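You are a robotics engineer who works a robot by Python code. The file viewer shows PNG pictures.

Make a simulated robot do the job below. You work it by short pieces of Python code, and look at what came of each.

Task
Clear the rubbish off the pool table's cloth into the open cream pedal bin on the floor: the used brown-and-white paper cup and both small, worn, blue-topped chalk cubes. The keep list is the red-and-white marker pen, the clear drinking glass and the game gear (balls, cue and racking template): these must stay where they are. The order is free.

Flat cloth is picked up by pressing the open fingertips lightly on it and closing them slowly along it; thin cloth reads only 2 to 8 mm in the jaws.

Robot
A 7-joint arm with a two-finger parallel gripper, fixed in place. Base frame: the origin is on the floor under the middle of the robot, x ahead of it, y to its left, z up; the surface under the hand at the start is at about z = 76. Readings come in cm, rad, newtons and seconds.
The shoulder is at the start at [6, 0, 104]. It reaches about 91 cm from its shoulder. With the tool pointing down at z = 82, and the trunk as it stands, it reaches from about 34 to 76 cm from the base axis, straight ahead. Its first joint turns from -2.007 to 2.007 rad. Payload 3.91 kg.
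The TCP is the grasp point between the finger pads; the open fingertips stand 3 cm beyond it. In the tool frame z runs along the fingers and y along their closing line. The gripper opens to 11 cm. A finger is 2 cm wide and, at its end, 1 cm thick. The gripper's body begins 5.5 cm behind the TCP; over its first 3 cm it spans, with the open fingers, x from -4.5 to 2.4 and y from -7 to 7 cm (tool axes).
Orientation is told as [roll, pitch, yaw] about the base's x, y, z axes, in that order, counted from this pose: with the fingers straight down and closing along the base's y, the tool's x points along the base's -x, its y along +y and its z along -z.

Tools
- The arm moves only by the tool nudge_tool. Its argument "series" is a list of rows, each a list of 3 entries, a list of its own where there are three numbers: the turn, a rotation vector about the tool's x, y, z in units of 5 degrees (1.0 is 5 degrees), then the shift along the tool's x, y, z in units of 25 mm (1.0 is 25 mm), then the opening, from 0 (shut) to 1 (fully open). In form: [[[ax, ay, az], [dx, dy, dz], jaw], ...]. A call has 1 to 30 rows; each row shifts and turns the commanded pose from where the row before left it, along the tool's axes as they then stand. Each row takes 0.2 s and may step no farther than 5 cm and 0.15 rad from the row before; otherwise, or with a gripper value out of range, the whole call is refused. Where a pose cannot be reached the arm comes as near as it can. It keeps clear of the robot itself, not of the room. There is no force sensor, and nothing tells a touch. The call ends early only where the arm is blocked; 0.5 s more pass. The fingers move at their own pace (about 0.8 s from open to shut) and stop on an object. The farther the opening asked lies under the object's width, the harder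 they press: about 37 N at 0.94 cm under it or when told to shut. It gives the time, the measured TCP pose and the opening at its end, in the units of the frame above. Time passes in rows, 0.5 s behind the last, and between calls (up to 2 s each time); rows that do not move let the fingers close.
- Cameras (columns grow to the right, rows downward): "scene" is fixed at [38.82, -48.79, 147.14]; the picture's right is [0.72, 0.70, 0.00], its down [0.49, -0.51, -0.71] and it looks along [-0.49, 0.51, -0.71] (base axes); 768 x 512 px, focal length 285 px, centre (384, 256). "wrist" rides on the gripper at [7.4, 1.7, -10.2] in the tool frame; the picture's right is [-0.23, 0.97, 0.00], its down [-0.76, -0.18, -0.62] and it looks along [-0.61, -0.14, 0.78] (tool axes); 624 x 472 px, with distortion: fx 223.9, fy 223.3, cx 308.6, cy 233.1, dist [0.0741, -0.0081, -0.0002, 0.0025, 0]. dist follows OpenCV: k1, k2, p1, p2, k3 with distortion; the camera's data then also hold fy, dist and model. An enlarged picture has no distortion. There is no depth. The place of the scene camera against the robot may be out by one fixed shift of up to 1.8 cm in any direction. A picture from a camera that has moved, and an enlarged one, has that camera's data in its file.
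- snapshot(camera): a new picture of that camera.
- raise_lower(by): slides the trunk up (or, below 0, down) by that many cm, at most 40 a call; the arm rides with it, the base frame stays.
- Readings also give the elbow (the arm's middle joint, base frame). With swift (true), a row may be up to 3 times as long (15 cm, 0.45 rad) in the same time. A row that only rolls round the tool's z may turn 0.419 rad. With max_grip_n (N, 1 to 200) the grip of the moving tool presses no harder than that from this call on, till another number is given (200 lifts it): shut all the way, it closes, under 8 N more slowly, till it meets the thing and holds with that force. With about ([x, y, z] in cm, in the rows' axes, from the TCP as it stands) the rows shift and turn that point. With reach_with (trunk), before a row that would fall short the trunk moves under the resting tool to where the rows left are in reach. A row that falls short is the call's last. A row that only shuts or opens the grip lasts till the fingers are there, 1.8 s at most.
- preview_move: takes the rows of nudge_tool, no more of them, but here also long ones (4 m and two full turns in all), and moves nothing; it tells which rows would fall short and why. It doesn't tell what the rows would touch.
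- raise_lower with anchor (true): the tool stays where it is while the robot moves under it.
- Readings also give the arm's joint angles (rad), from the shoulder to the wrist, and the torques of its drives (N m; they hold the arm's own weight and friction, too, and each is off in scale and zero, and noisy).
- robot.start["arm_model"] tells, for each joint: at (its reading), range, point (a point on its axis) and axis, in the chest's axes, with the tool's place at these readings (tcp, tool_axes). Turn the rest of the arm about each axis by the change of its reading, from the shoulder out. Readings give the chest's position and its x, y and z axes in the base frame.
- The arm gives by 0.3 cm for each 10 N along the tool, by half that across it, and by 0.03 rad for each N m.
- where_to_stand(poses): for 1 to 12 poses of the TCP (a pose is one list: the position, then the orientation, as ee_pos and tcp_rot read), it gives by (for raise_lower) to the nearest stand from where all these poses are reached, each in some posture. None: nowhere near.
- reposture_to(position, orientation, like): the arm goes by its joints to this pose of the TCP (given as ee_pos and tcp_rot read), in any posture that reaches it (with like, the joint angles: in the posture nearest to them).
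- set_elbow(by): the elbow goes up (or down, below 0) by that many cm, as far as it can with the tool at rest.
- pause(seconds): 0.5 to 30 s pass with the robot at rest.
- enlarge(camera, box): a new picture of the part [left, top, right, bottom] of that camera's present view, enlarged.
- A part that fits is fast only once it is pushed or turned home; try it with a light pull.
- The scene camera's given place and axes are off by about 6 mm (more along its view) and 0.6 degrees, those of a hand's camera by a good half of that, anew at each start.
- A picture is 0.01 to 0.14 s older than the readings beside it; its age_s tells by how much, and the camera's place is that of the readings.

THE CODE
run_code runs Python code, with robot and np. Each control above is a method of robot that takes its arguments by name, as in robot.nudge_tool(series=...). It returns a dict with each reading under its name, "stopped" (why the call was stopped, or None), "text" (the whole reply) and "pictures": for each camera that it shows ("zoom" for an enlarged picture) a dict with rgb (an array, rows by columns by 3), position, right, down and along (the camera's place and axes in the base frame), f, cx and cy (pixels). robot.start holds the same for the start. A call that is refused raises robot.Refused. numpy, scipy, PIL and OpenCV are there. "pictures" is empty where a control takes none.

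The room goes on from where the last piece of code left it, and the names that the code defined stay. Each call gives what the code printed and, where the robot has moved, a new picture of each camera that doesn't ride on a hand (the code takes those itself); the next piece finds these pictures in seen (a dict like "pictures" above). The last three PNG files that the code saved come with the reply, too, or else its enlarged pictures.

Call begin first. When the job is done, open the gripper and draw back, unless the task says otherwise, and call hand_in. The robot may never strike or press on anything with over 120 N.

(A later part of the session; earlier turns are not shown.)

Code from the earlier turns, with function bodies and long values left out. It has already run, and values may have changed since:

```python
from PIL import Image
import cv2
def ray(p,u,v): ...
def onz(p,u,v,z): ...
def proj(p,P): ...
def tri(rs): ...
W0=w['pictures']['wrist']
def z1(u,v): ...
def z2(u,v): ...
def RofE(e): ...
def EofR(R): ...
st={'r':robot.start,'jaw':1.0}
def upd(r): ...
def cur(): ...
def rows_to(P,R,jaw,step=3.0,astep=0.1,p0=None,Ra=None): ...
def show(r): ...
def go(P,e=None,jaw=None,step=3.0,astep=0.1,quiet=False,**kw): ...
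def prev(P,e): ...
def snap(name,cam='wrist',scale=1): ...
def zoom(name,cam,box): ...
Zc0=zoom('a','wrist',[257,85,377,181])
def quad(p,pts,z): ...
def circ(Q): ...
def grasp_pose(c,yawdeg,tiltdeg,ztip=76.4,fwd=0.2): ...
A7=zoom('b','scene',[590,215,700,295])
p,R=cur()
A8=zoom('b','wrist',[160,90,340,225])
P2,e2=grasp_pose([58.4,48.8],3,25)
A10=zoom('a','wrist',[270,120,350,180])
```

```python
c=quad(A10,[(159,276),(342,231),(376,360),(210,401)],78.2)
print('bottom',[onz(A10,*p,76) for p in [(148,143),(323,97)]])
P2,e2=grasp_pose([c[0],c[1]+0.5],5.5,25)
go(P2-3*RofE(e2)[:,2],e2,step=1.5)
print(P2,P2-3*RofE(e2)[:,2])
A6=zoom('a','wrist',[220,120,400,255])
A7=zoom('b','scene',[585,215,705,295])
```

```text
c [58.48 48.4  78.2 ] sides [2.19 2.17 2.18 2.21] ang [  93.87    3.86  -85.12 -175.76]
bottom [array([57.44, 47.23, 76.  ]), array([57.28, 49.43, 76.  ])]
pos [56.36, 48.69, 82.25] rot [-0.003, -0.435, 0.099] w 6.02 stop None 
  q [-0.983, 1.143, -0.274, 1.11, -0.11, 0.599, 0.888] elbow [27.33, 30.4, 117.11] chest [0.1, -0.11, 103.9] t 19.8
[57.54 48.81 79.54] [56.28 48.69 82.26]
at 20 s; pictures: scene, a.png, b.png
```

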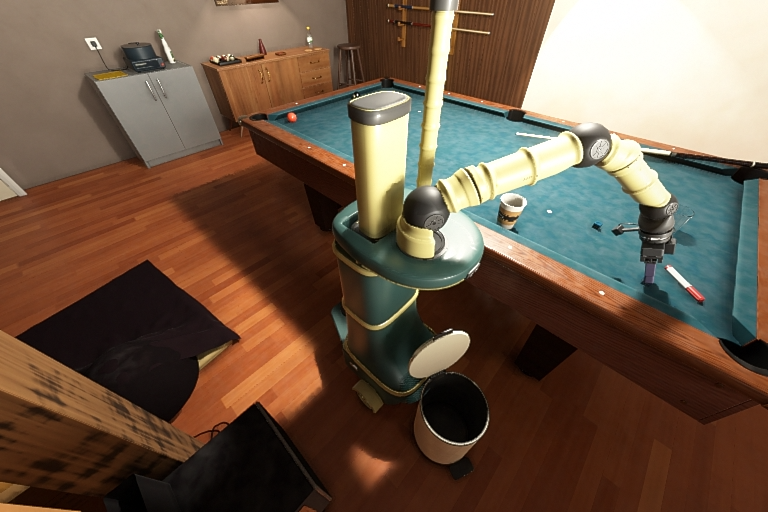

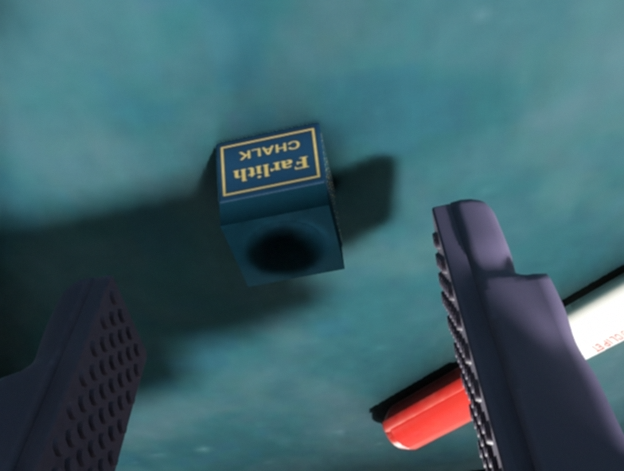

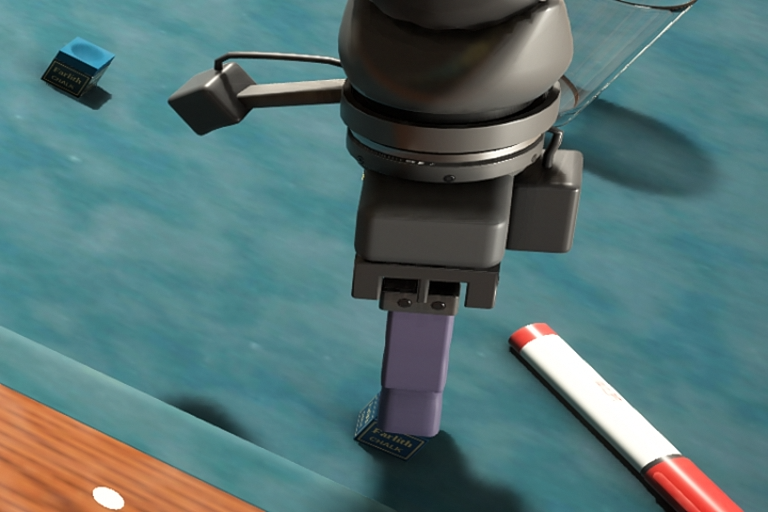

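```python
go(P2,e2,step=1.0)
A6=zoom('a','wrist',[220,140,400,275])
def grip(jaw,n=None):
    st['jaw']=jaw
    kw={} if n is None else {'max_grip_n':n}
    r=upd(robot.nudge_tool(series=[[[0,0,0],[0,0,0],jaw]],**kw));show(r);return r
grip(0,20)
A7=zoom('b','wrist',[220,140,400,275])
A7=zoom('c','scene',[585,225,705,305])
```

```text
pos [57.42, 48.86, 79.53] rot [-0.004, -0.435, 0.099] w 6.02 stop None 
  q [-0.962, 1.22, -0.269, 1.033, -0.106, 0.599, 0.887] elbow [28.29, 30.62, 113.88] chest [0.1, -0.12, 103.9] t 21.0
pos [57.43, 48.83, 79.58] rot [0.0, -0.44, 0.1] w 2.18 stop None 
  q [-0.963, 1.216, -0.272, 1.042, -0.106, 0.586, 0.888] elbow [28.53, 30.16, 114.22] chest [0.09, -0.12, 103.9] t 23.3
at 23 s; pictures: scene, a.png, b.png, c.png
```

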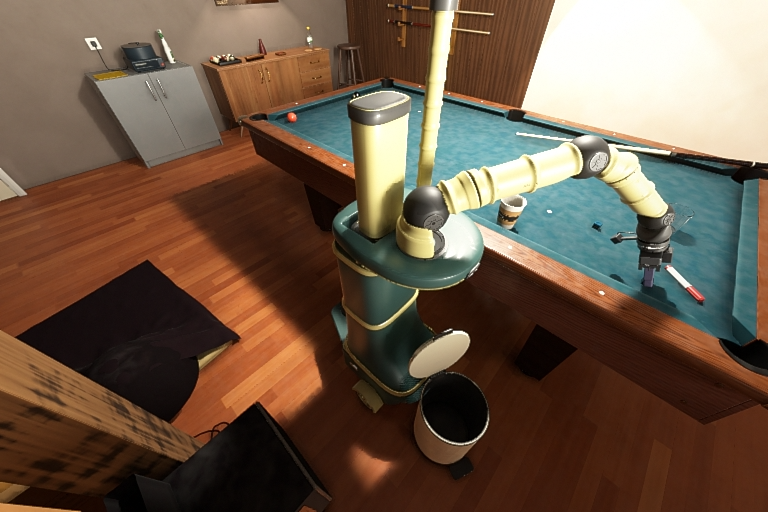

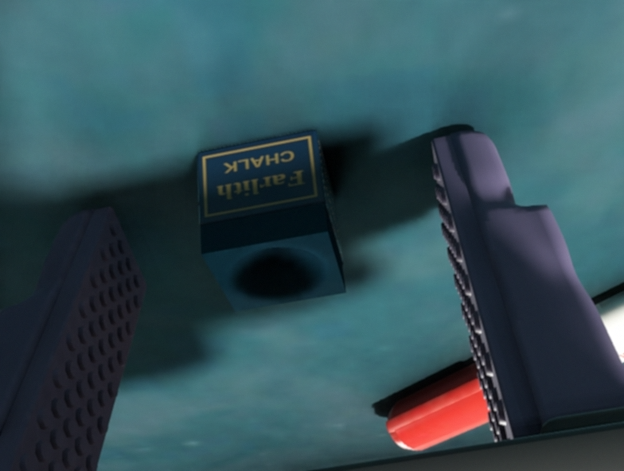

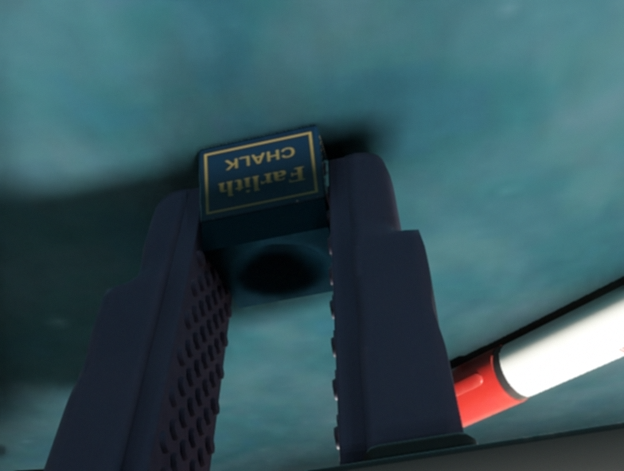

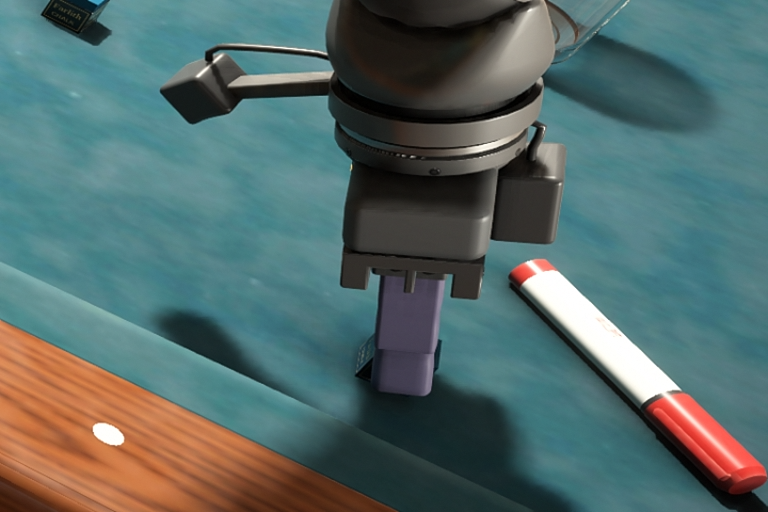

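```python
p,R=cur()
go(p+[-2,-1,13],e2,step=2)
go([52,22,96],[0,-0.1,0])
go([48,-9,92],[0,0.1,-0.3])
W6=snap('a')
def plan(wps):
    p,R=cur();rows=[]
    for P,e in wps:
        rows+=rows_to(P,RofE(e),st['jaw'],8,0.3,p,R);p,R=np.array(P,float),RofE(e)
    return robot.preview_move(series=rows)['text']
print(plan([([42,-10,65],[0,0.2,-0.35]),([34,-7.2,44],[0,0.25,-0.35]),([33.5,-7,39],[0,0.25,-0.35])]))
```

```text
pos [55.41, 47.77, 92.58] rot [-0.006, -0.432, 0.092] w 2.16 stop None 
  q [-0.993, 0.958, -0.278, 1.161, -0.113, 0.733, 0.848] elbow [25.43, 27.82, 123.03] chest [0.08, -0.13, 103.9] t 25.1
pos [52.26, 21.85, 95.84] rot [0.006, -0.101, 0.005] w 2.16 stop None 
  q [-0.532, 0.565, -0.105, 1.758, 0.026, 0.728, 0.422] elbow [26.67, 11.72, 134.88] chest [0.1, -0.13, 103.9] t 27.4
pos [47.73, -8.87, 92.23] rot [-0.002, 0.096, -0.305] w 2.16 stop None 
  q [0.094, 0.541, -0.157, 1.97, 0.129, 0.737, -0.026] elbow [29.34, -2.92, 135.39] chest [0.09, -0.09, 103.9] t 30.1
every row is in reach
at 30 s; pictures: scene, a.png
```

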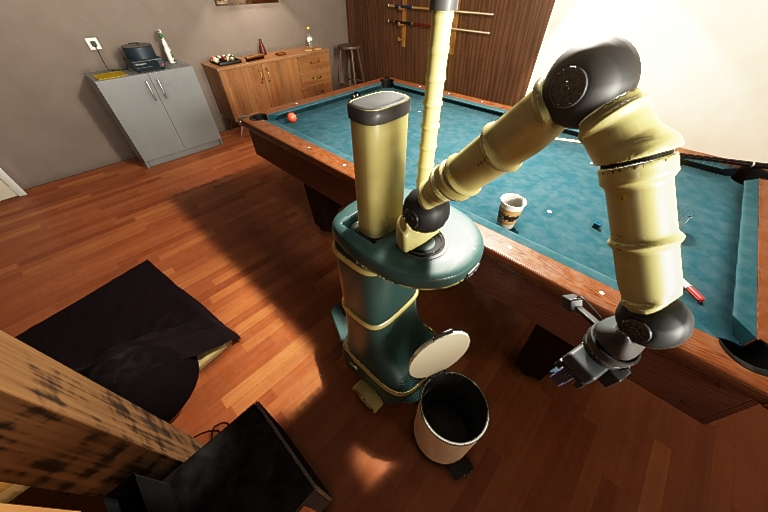

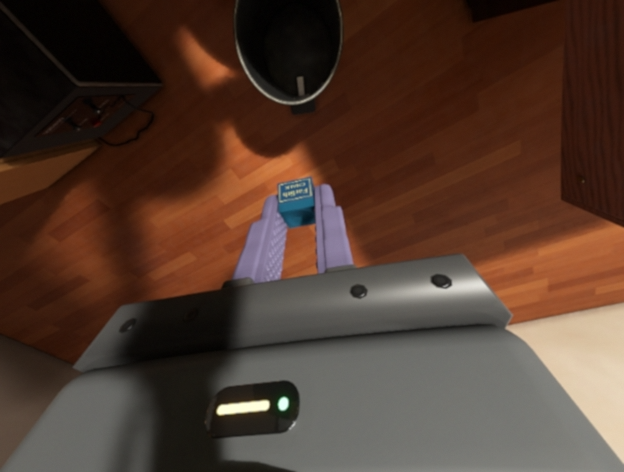

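```python
go([42,-10,65],[0,0.2,-0.35])
go([37.5,-8.4,52],[0,0.25,-0.35])
W7=snap('a')
zoom('b','scene',[360,290,600,480]);
```

```text
pos [42.05, -9.92, 64.87] rot [-0.003, 0.203, -0.346] w 2.16 stop None 
  q [0.248, 1.161, -0.033, 1.967, 0.202, 0.22, -0.12] elbow [42.02, -9.2, 115.9] chest [0.08, -0.12, 103.9] t 32.5
pos [37.48, -8.11, 51.76] rot [0.007, 0.247, -0.351] w 2.16 stop None 
  q [0.279, 1.497, 0.009, 1.81, 0.199, 0.082, -0.127] elbow [43.62, -10.78, 103.0] chest [0.11, -0.13, 103.9] t 34.0
at 34 s; pictures: scene, a.png, b.png
```

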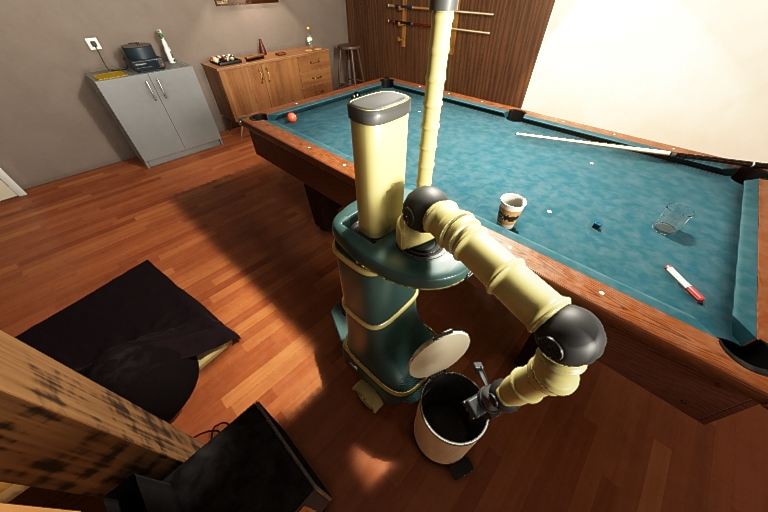

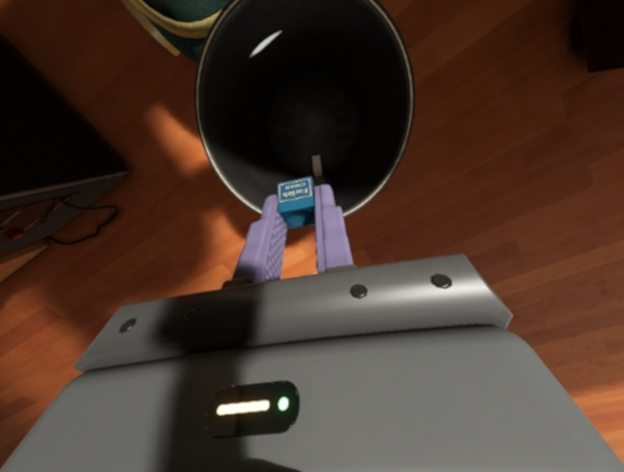

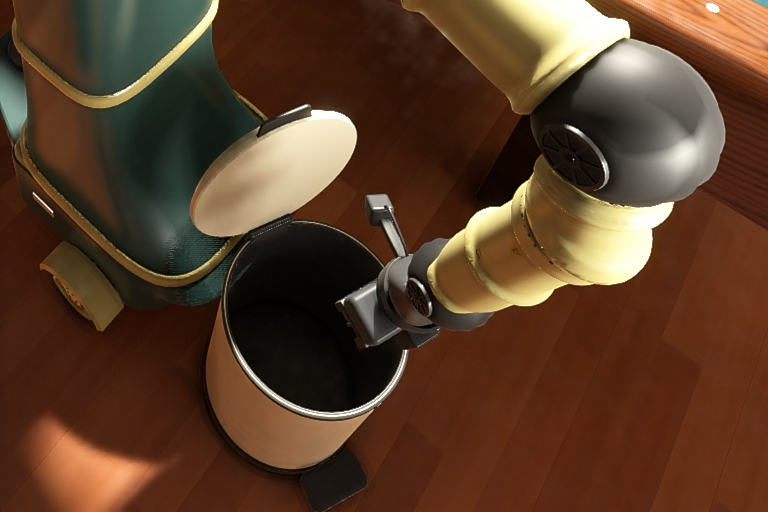

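```python
rim7=[(197,95),(205,50),(225,10),(385,12),(405,50),(414,100),(405,155),(380,192),(350,213),(250,207),(220,178),(203,140)]
for h in (33,34,35,36): print(h,circ([onz(W7,*p,h) for p in rim7]))
for z in (87,90,93): print('platform',z,[onz(W0,*p,z) for p in [(122,195),(105,140),(75,92),(35,25),(80,255)]])
print('table',[onz(W0,*p,78) for p in [(105,2),(150,85),(200,170)]])
```

```text
33 (array([32.46, -7.07]), np.float64(12.79), np.float64(0.11))
34 (array([32.5 , -7.01]), np.float64(12.37), np.float64(0.1))
35 (array([32.54, -6.95]), np.float64(11.95), np.float64(0.1))
36 (array([32.58, -6.89]), np.float64(11.53), np.float64(0.1))
platform 87 [array([14.25, 15.56, 87.  ]), array([ 7.14, 19.34, 87.  ]), array([ 2.25, 20.27, 87.  ]), array([-2.82, 21.43, 87.  ]), array([23.2 , -0.05, 87.  ])]
platform 90 [array([13.23, 18.59, 90.  ]), array([ 6.81, 22.  , 90.  ]), array([ 2.4 , 22.84, 90.  ]), array([-2.17, 23.88, 90.  ]), array([21.3 ,  4.51, 90.  ])]
platform 93 [array([12.21, 21.62, 93.  ]), array([ 6.49, 24.65, 93.  ]), array([ 2.56, 25.41, 93.  ]), array([-1.52, 26.34, 93.  ]), array([19.41,  9.07, 93.  ])]
table [array([-4.88, 23.81, 78.  ]), array([ 3.02, 23.36, 78.  ]), array([15.81, 23.4 , 78.  ])]
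at 34 s; pictures: none, as the robot has not moved
```

```python
go([34,-7.4,41],[0,0.27,-0.35],step=2)
W8=snap('a')
zoom('b','scene',[360,290,600,480]);
```

```text
pos [34.06, -7.69, 41.06] rot [-0.001, 0.273, -0.351] w 2.16 stop None 
  q [0.283, 1.782, 0.003, 1.562, 0.192, 0.072, -0.124] elbow [41.65, -10.44, 91.94] chest [0.1, -0.13, 103.9] t 35.8
at 36 s; pictures: scene, a.png, b.png
```

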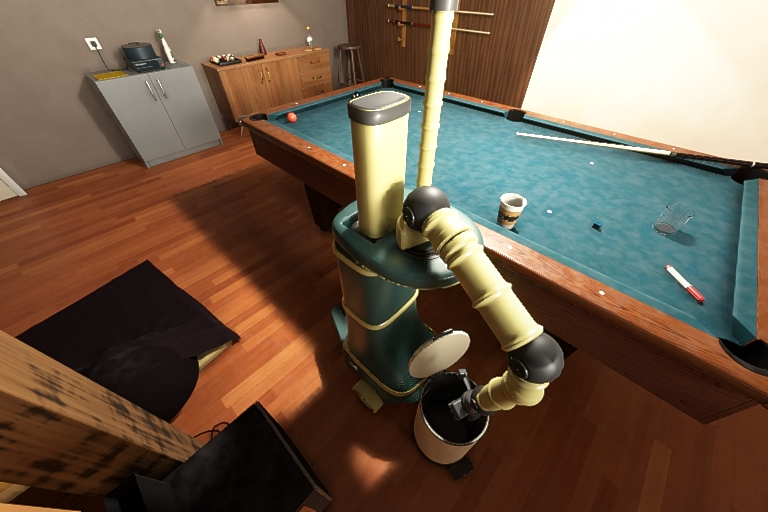

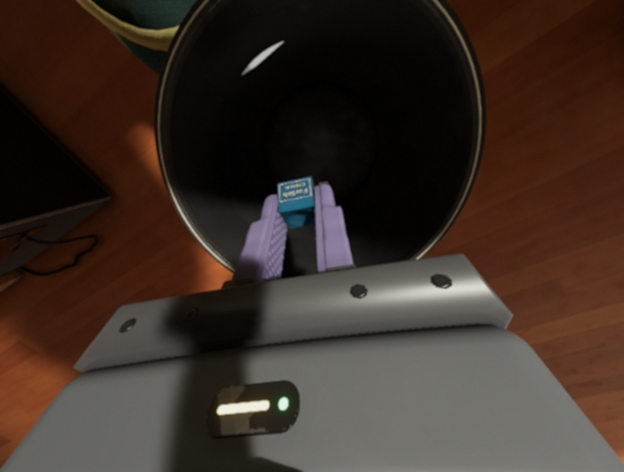

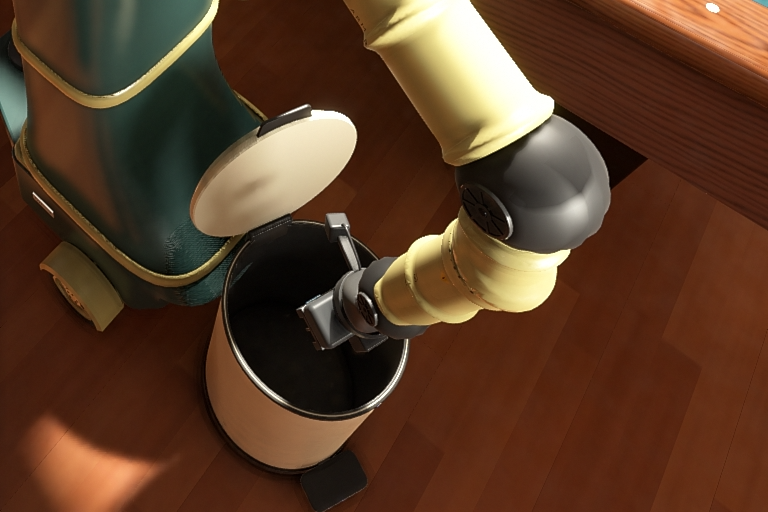

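```python
grip(0.55)
upd(robot.pause(seconds=1))
def bright(p,name,g=0.5):
    Image.fromarray((255*(p['rgb']/255.)**g).astype(np.uint8)).save(name+'.png')
Z=zoom('a','wrist',[230,65,410,200]);bright(Z,'a')
```

```text
pos [34.07, -7.69, 41.04] rot [-0.003, 0.276, -0.353] w 6.09 stop None 
  q [0.283, 1.782, 0.002, 1.562, 0.192, 0.073, -0.124] elbow [41.56, -10.27, 92.34] chest [0.1, -0.13, 103.9] t 36.4
at 37 s; pictures: scene, a.png
```

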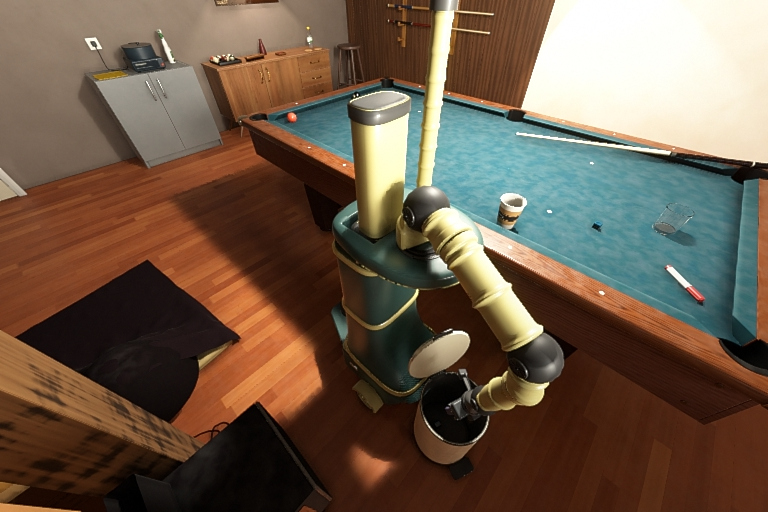

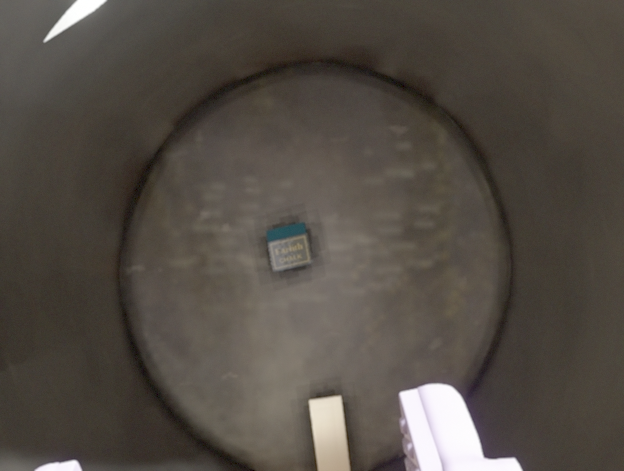

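```python
def out_of_bin():
    for P,e in [([37.5,-8.4,52],[0,0.27,-0.35]),([42,-10,65],[0,0.2,-0.35]),([48,-9,92],[0,0.1,-0.3])]:
        r=go(P,e,quiet=True)
        if r['stopped']: return r
    show(r);return r
out_of_bin()
P1,e1=grasp_pose([38.4,68.0],80,25)
H=P1-10*RofE(e1)[:,2]
print(plan([([50,22,98],[0,-0.1,0.4]),([40,50,98],[0,-0.4,1.1]),(H,e1),(P1,e1)]))
go([50,22,98],[0,-0.1,0.4])
go([40,50,98],[0,-0.4,1.1])
go(H,e1)
W9=snap('a')
C1=zoom('b','wrist',[270,120,350,180])
```

```text
pos [48.02, -9.05, 91.93] rot [0.003, 0.101, -0.307] w 6.09 stop None 
  q [0.093, 0.557, -0.164, 1.955, 0.141, 0.744, -0.04] elbow [29.47, -2.76, 135.24] chest [0.03, 0.04, 103.99] t 42.5
every row is in reach
pos [49.98, 21.99, 98.06] rot [-0.002, -0.098, 0.407] w 6.09 stop None 
  q [-0.442, 0.489, 0.037, 1.82, -0.042, 0.735, 0.096] elbow [25.17, 9.7, 136.58] chest [0.01, 0.02, 103.99] t 45.2
pos [39.99, 50.26, 97.65] rot [-0.002, -0.399, 1.099] w 6.09 stop None 
  q [-0.805, 0.648, 0.236, 1.607, -0.188, 0.508, 0.012] elbow [23.51, 19.56, 132.8] chest [0.02, 0.03, 104.0] t 47.7
pos [37.65, 62.77, 88.7] rot [-0.002, -0.432, 1.392] w 6.09 stop None 
  q [-0.897, 1.012, 0.339, 1.201, -0.258, 0.553, -0.178] elbow [26.58, 27.78, 121.51] chest [-0.0, 0.03, 104.0] t 49.3
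at 49 s; pictures: scene, a.png, b.png
```

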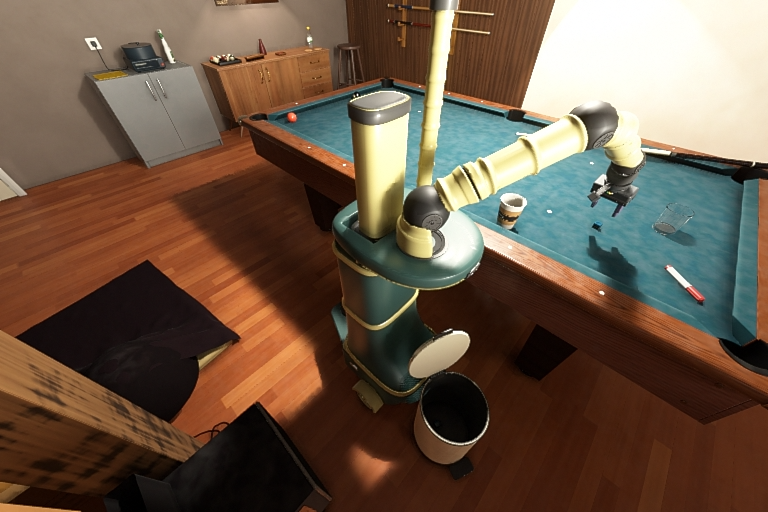

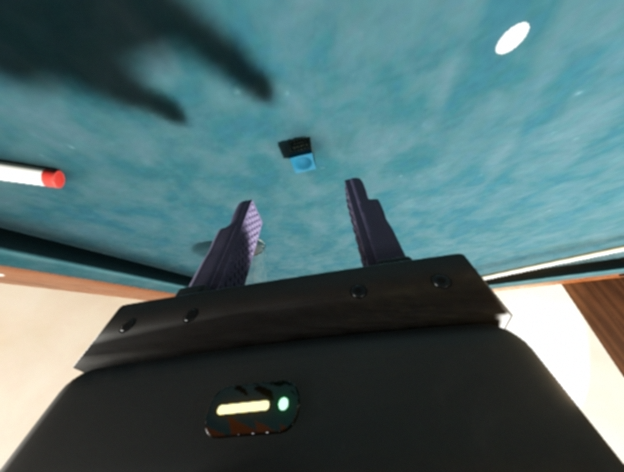

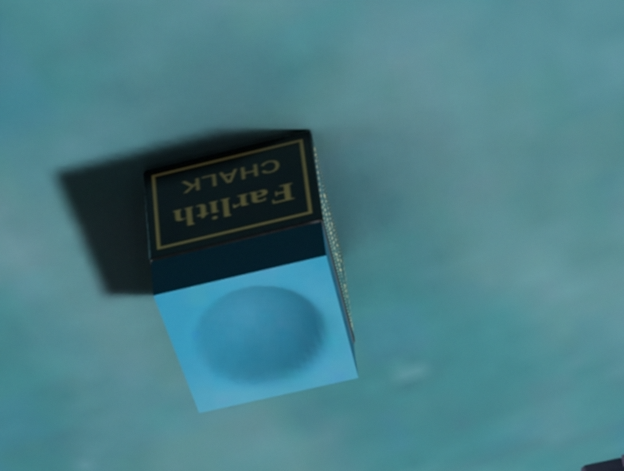

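```python
c=quad(C1,[(154,294),(326,255),(358,378),(199,412)],78.2)
ty=RofE(e1)[:,1]
P1,e1=grasp_pose(c[:2]+0.4*ty[:2],80,25)
go(P1-3*RofE(e1)[:,2],e1,step=1.5)
print(P1,P1-3*RofE(e1)[:,2])
A6=zoom('a','wrist',[220,120,400,255])
A7=zoom('b','scene',[545,175,665,255])
```

```text
c [39.13 68.4  78.2 ] sides [2.18 2.21 2.19 2.2 ] ang [ 169.47   79.75  -10.72 -100.44]
pos [38.31, 66.3, 82.13] rot [-0.001, -0.44, 1.399] w 6.09 stop None 
  q [-0.946, 1.21, 0.332, 0.972, -0.269, 0.576, -0.202] elbow [26.87, 31.28, 114.46] chest [-0.0, 0.04, 104.0] t 50.7
[38.58 67.55 79.54] [38.36 66.3  82.26]
at 51 s; pictures: scene, a.png, b.png
```

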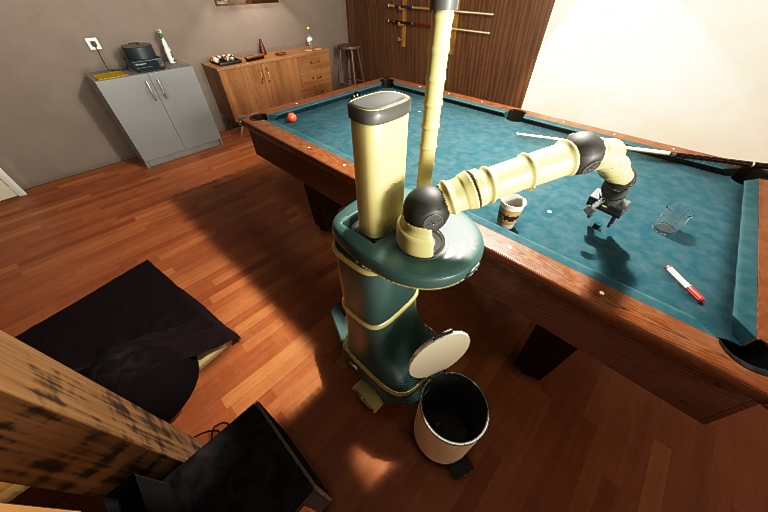

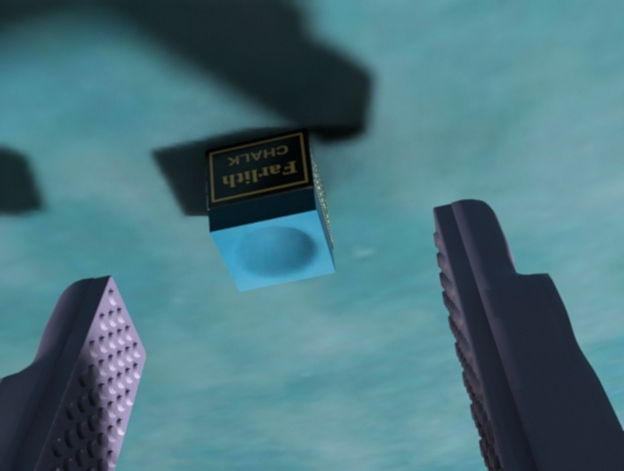

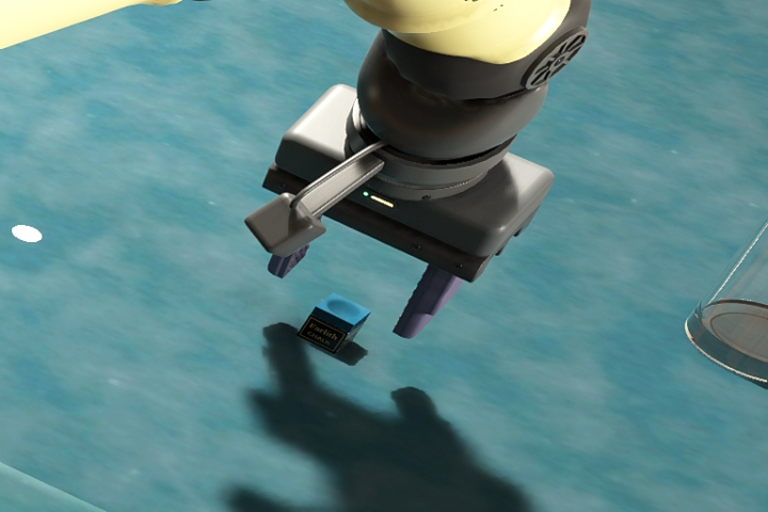

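```python
go(P1-0.15*ty,e1,step=1.0)
r=grip(0,20)
A7=zoom('a','wrist',[220,140,400,275])
if 1.9<r['width']<2.5:
    p,R=cur();go(p+[-0.5,-3,13],e1,step=2)
    snap('b')
```

```text
pos [38.68, 67.57, 79.88] rot [-0.001, -0.44, 1.399] w 6.09 stop None 
  q [-0.963, 1.3, 0.335, 0.846, -0.269, 0.609, -0.222] elbow [26.97, 32.35, 111.02] chest [-0.0, 0.05, 104.0] t 51.7
pos [38.73, 67.54, 79.83] rot [0.004, -0.434, 1.397] w 2.17 stop None 
  q [-0.962, 1.306, 0.34, 0.834, -0.265, 0.623, -0.227] elbow [26.66, 32.11, 110.86] chest [0.01, 0.05, 104.0] t 53.6
pos [38.1, 64.67, 92.84] rot [0.005, -0.434, 1.39] w 2.17 stop None 
  q [-0.913, 1.014, 0.354, 1.051, -0.237, 0.7, -0.195] elbow [26.26, 28.45, 121.87] chest [0.01, 0.07, 103.99] t 55.5
at 55 s; pictures: scene, a.png, b.png
```

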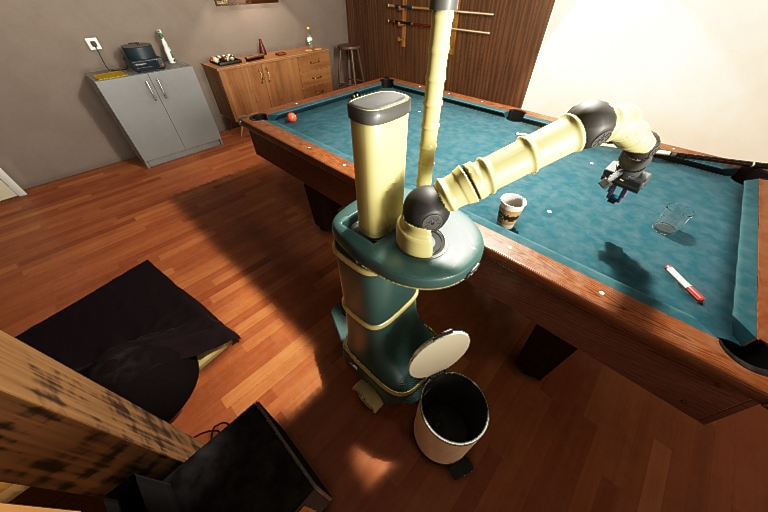

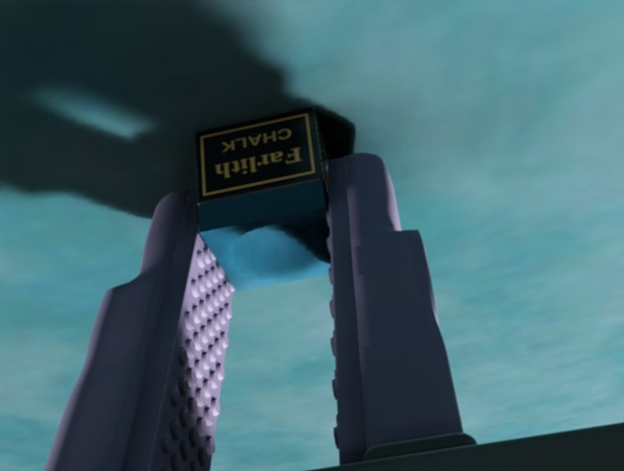

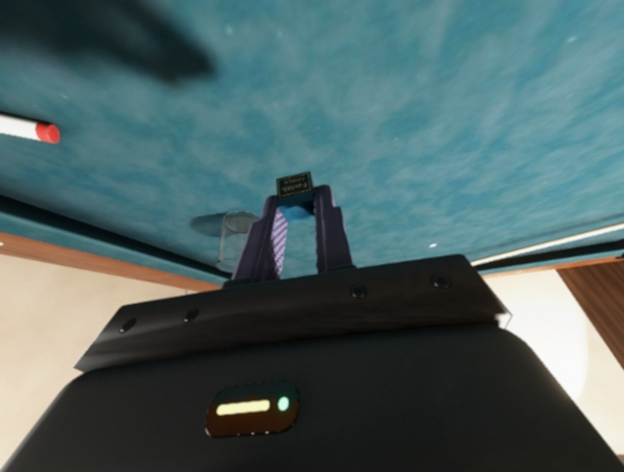

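```python
def run_path(wps,step=3.0):
    for P,e in wps:
        r=go(P,e,step=step)
        if r['stopped']: return False
    return True
ok=run_path([([40,50,98],[0,-0.4,1.1]),([50,22,98],[0,-0.1,0.4]),([48,-9,92],[0,0.1,-0.3]),([42,-10,65],[0,0.2,-0.35]),([37.5,-8.4,52],[0,0.25,-0.35])])
snap('a')
zoom('b','scene',[360,290,600,480]);
```

```text
pos [40.12, 49.76, 97.79] rot [0.0, -0.404, 1.106] w 2.17 stop None 
  q [-0.784, 0.635, 0.248, 1.628, -0.185, 0.496, -0.005] elbow [23.6, 19.01, 133.09] chest [0.02, 0.08, 103.99] t 57.1
pos [49.58, 21.95, 98.15] rot [-0.003, -0.1, 0.389] w 2.17 stop None 
  q [-0.436, 0.476, 0.044, 1.838, -0.049, 0.728, 0.119] elbow [24.94, 9.0, 136.77] chest [0.01, 0.05, 104.0] t 59.5
pos [48.46, -8.75, 91.98] rot [0.0, 0.101, -0.292] w 2.17 stop None 
  q [0.105, 0.564, -0.136, 1.941, 0.117, 0.745, -0.023] elbow [29.64, -2.95, 134.79] chest [-0.01, 0.07, 104.0] t 62.1
pos [42.05, -9.94, 64.85] rot [-0.001, 0.196, -0.35] w 2.17 stop None 
  q [0.257, 1.161, -0.026, 1.963, 0.188, 0.216, -0.108] elbow [41.8, -9.67, 116.05] chest [-0.01, 0.05, 104.0] t 64.5
pos [37.41, -8.41, 52.03] rot [0.001, 0.254, -0.351] w 2.17 stop None 
  q [0.279, 1.494, 0.003, 1.812, 0.185, 0.089, -0.113] elbow [43.53, -10.46, 103.38] chest [-0.0, 0.03, 104.0] t 65.9
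at 66 s; pictures: scene, a.png, b.png
```

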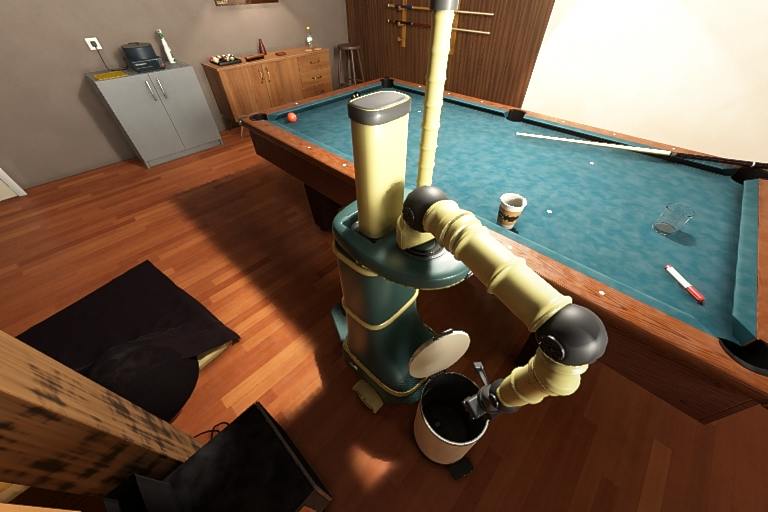

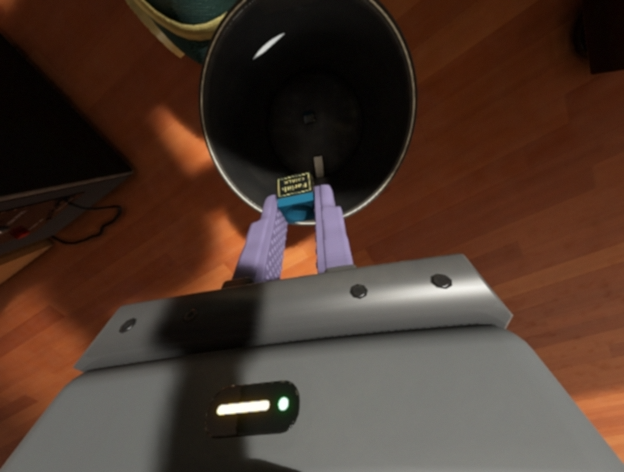

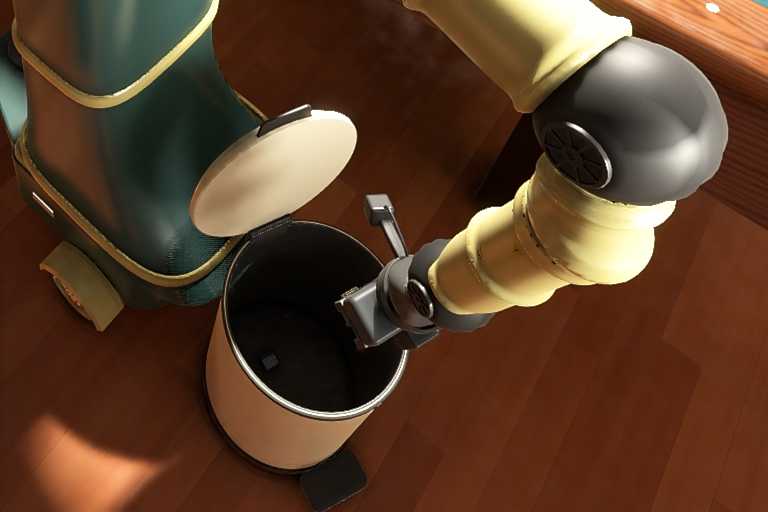

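```python
r=go([35,-4.5,41],[0,0.27,-0.3],step=2)
if not r['stopped']:
    grip(0.55)
    upd(robot.pause(seconds=1))
    Z=zoom('a','wrist',[210,65,410,215]);bright(Z,'a')
```

```text
pos [35.08, -4.6, 41.01] rot [0.002, 0.267, -0.299] w 2.17 stop None 
  q [0.195, 1.789, 0.016, 1.546, 0.194, 0.075, -0.093] elbow [42.44, -7.15, 91.85] chest [0.01, 0.04, 104.0] t 67.6
pos [35.09, -4.6, 41.02] rot [0.002, 0.267, -0.299] w 6.05 stop None 
  q [0.195, 1.787, 0.016, 1.546, 0.194, 0.075, -0.093] elbow [42.38, -7.11, 91.7] chest [0.01, 0.04, 103.99] t 68.1
at 69 s; pictures: scene, a.png
```

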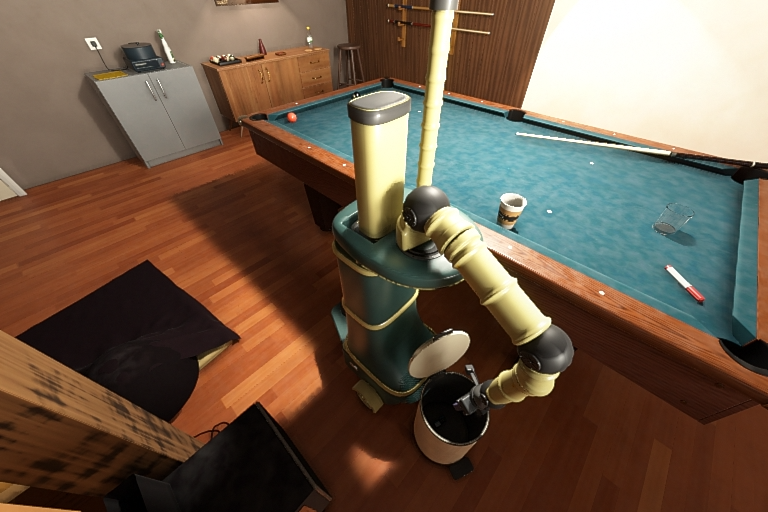

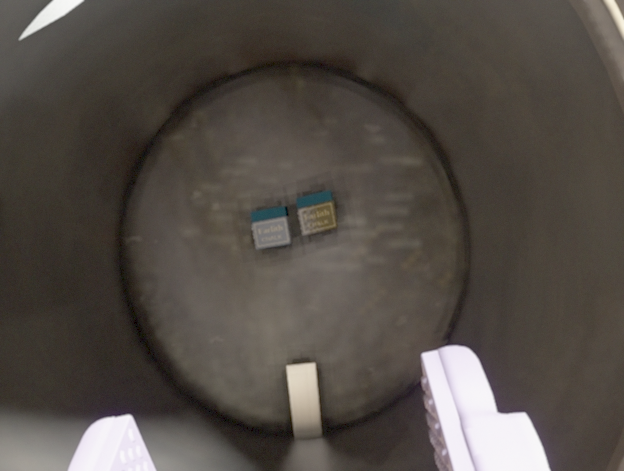

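```python
out_of_bin()
st['jaw']=1.0
wps=[([45,22,102],[0,0,0.45]),([28,40,104],[0,0,1.1]),([12,43,102],[0,0,1.45])]
print(plan(wps+[([12,44,86],[0,0,1.45])]))
run_path(wps)
W10=snap('a')
D1=zoom('b','wrist',[230,70,390,190])
D2=zoom('c','scene',[470,178,560,238])
```

```text
pos [48.0, -9.24, 92.01] rot [0.008, 0.101, -0.304] w 6.05 stop None 
  q [0.124, 0.552, -0.133, 1.955, 0.122, 0.744, -0.031] elbow [29.41, -3.44, 134.99] chest [0.03, -0.03, 104.04] t 74.3
every row is in reach
pos [44.97, 21.91, 101.78] rot [-0.005, 0.003, 0.45] w 10.98 stop None 
  q [-0.426, 0.387, 0.115, 1.855, -0.061, 0.906, 0.119] elbow [22.16, 8.03, 138.43] chest [0.01, -0.02, 104.04] t 77.0
pos [27.85, 39.97, 103.95] rot [0.0, 0.0, 1.103] w 10.98 stop None 
  q [-0.796, 0.394, 0.36, 1.792, -0.162, 0.984, 0.119] elbow [17.83, 13.59, 138.6] chest [0.02, -0.04, 104.04] t 79.3
pos [11.9, 42.97, 102.0] rot [-0.008, -0.003, 1.448] w 10.98 stop None 
  q [-1.056, 0.384, 0.489, 1.904, -0.236, 0.906, 0.213] elbow [13.11, 16.42, 138.96] chest [0.03, -0.04, 104.04] t 80.9
at 81 s; pictures: scene, a.png, b.png, c.png
```

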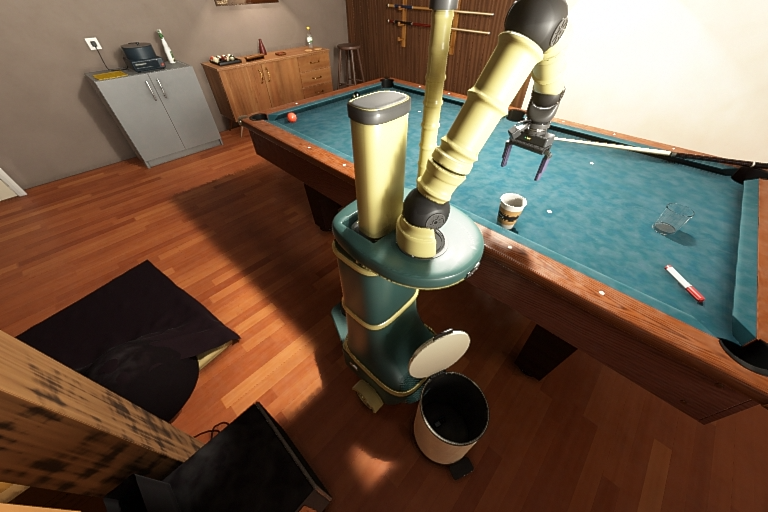

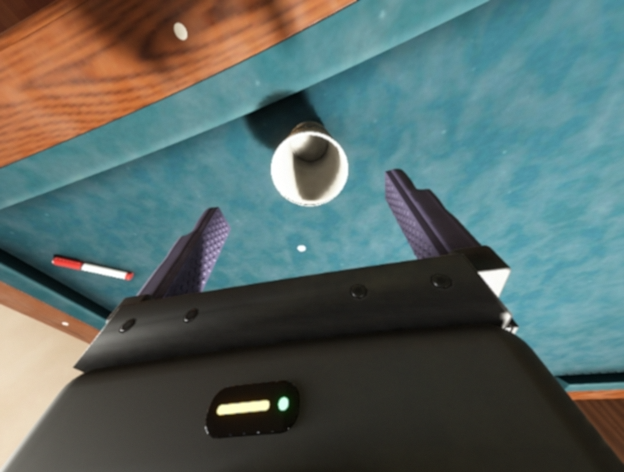

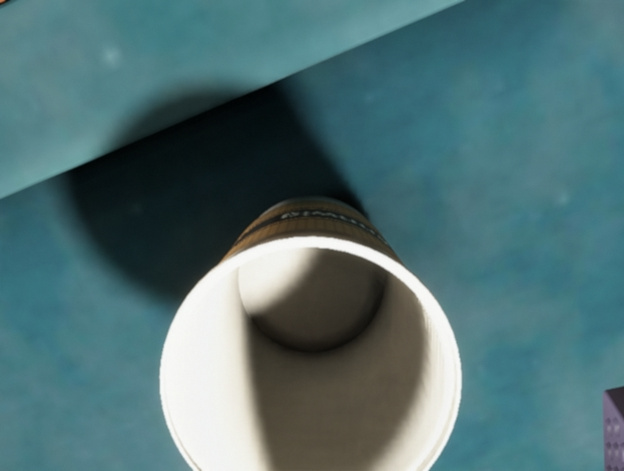

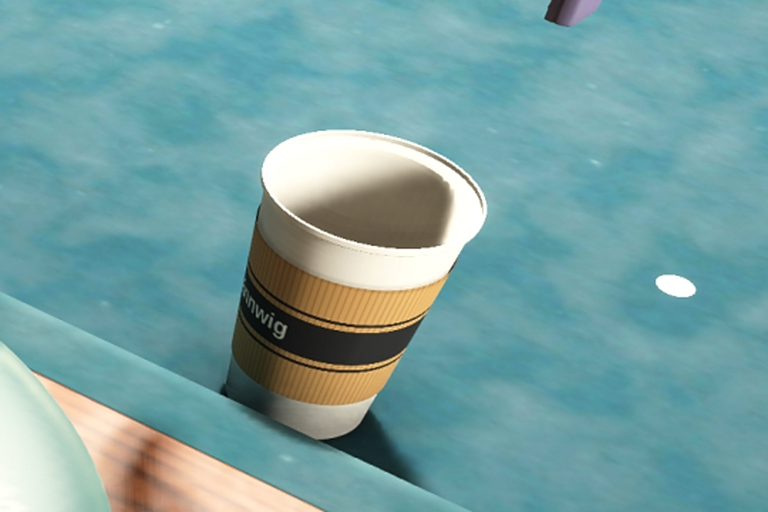

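```python
D3=zoom('a','wrist',[245,115,375,213])
def rim_pts(p):
    g=p['rgb'].astype(float);m=((g[...,0]>170)&(g[...,0]>g[...,2]-8)).astype(np.uint8)
    cs,_=cv2.findContours(m,cv2.RETR_EXTERNAL,cv2.CHAIN_APPROX_NONE)
    c=max(cs,key=cv2.contourArea)[:,0,:];return c[::max(1,len(c)//60)]
ra,rb=rim_pts(Zc0),rim_pts(D3)
rs=[(261,175),(280,143),(340,129),(410,141),(465,172),(487,208),(470,240),(400,256),(330,243),(280,212)]
for h in (85,86,87,88,89):
    print(h,circ([onz(Zc0,*p,h) for p in ra]),circ([onz(D3,*p,h) for p in rb]),circ([onz(D2,*p,h) for p in rs]))
```

```text
85 (array([13.09, 45.5 ]), np.float64(4.78), np.float64(0.01)) (array([13.4 , 47.14]), np.float64(4.85), np.float64(0.01)) (array([10.23, 52.38]), np.float64(4.96), np.float64(0.09))
86 (array([12.8 , 45.54]), np.float64(4.63), np.float64(0.01)) (array([13.25, 46.72]), np.float64(4.67), np.float64(0.01)) (array([10.69, 50.75]), np.float64(4.88), np.float64(0.09))
87 (array([12.52, 45.57]), np.float64(4.48), np.float64(0.01)) (array([13.09, 46.31]), np.float64(4.49), np.float64(0.01)) (array([11.15, 49.12]), np.float64(4.8), np.float64(0.09))
88 (array([12.24, 45.6 ]), np.float64(4.34), np.float64(0.01)) (array([12.94, 45.9 ]), np.float64(4.32), np.float64(0.01)) (array([11.61, 47.49]), np.float64(4.72), np.float64(0.09))
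89 (array([11.95, 45.63]), np.float64(4.19), np.float64(0.01)) (array([12.78, 45.48]), np.float64(4.14), np.float64(0.01)) (array([12.07, 45.86]), np.float64(4.64), np.float64(0.09))
at 81 s; pictures: a.png
```

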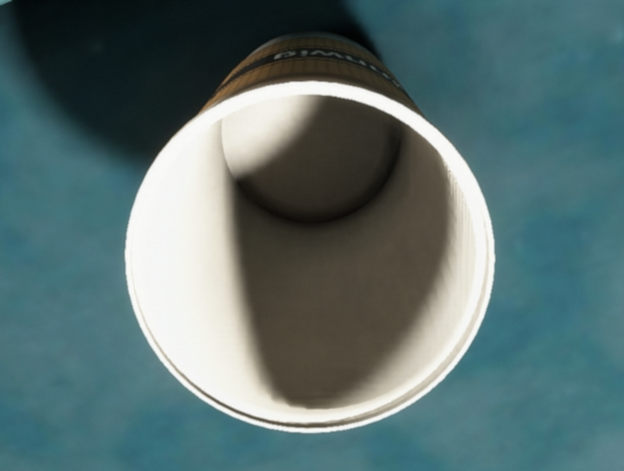

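```python
ec=[0,0,1.45]
go([12.53,46.25,95],ec,step=2)
go([12.53,46.25,91.5],ec,step=1.5)
D4=zoom('a','wrist',[180,110,440,305])
D5=zoom('b','scene',[465,160,570,230])
rb=rim_pts(D4);print(circ([onz(D4,*p,87) for p in rb]))
```

```text
pos [12.63, 46.23, 95.07] rot [0.007, -0.001, 1.459] w 10.98 stop None 
  q [-1.107, 0.562, 0.436, 1.868, -0.316, 0.78, 0.255] elbow [15.23, 21.89, 135.19] chest [0.01, -0.05, 104.05] t 82.2
pos [12.45, 46.25, 91.45] rot [0.001, 0.007, 1.446] w 10.98 stop None 
  q [-1.145, 0.623, 0.396, 1.894, -0.356, 0.7, 0.304] elbow [15.22, 23.86, 133.77] chest [0.01, -0.04, 104.04] t 83.4
(array([12.94, 46.34]), np.float64(4.4), np.float64(0.21))
at 83 s; pictures: scene, a.png, b.png
```

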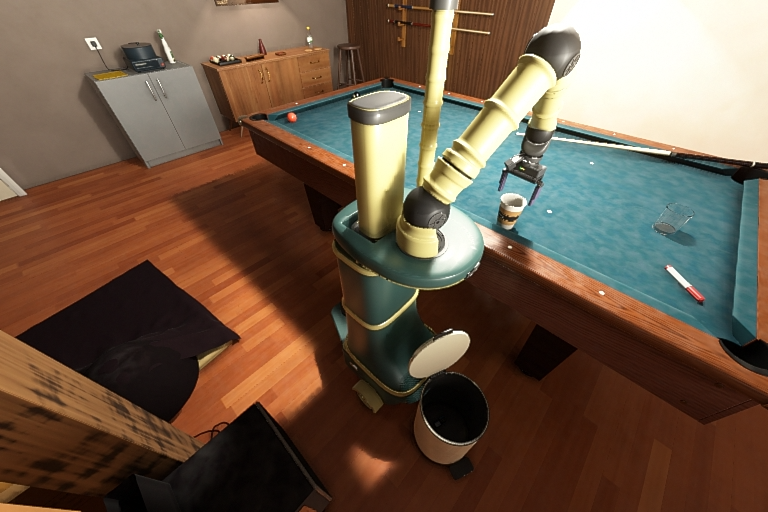

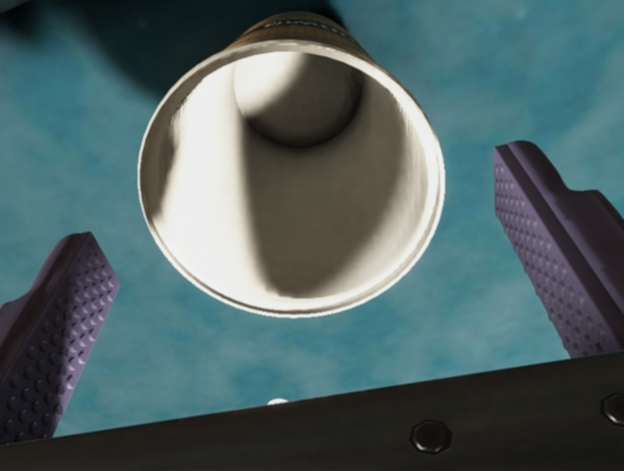

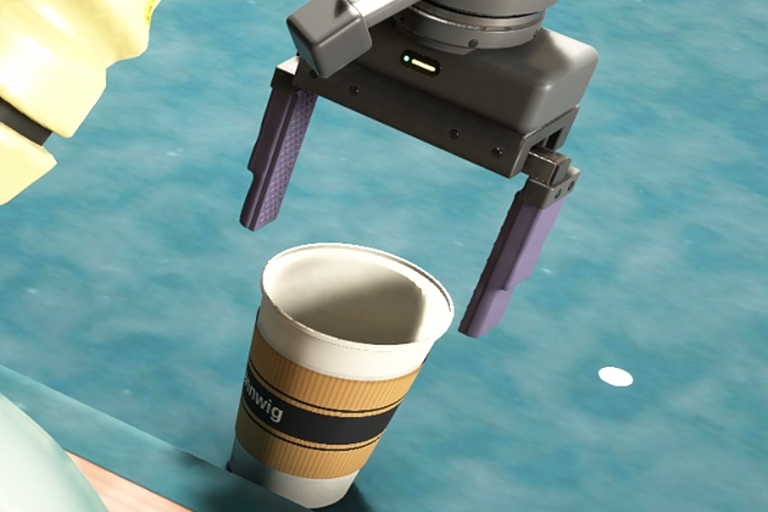

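```python
T=np.array([onz(D4,*p,88.45) for p in [(92,233),(120,284),(494,147),(496,213)]]);print(T,T.mean(0))
cc=circ([onz(D4,*p,87) for p in [(137,180),(160,105),(215,55),(285,39),(365,58),(420,108),(445,180),(425,250),(370,298),(300,317),(220,302),(160,250)]]);print(cc)
d=cc[0]-T.mean(0)[:2];print('offset',d)
p,R=cur()
if np.linalg.norm(d)<0.8:
    tgt=np.r_[p[:2]+d,86.0]
    go([tgt[0],tgt[1],89.5],ec,step=1)
    go(tgt,ec,step=1)
D4=zoom('a','wrist',[170,120,450,330])
D5=zoom('b','scene',[465,165,570,235])
```

```text
[[18.25 44.55 88.45]
 [18.49 46.36 88.45]
 [ 7.32 45.89 88.45]
 [ 7.56 47.81 88.45]] [12.9  46.15 88.45]
(array([13.  , 46.29]), np.float64(4.52), np.float64(0.03))
offset [0.1  0.14]
pos [12.43, 46.21, 89.3] rot [0.003, -0.004, 1.447] w 10.98 stop None 
  q [-1.159, 0.658, 0.374, 1.908, -0.38, 0.641, 0.323] elbow [15.33, 25.41, 132.72] chest [0.01, -0.02, 104.04] t 84.1
pos [12.79, 46.61, 86.16] rot [-0.007, 0.002, 1.456] w 10.98 stop None 
  q [-1.187, 0.726, 0.335, 1.901, -0.415, 0.586, 0.34] elbow [15.41, 26.94, 130.7] chest [0.01, -0.04, 104.04] t 85.4
at 85 s; pictures: scene, a.png, b.png
```

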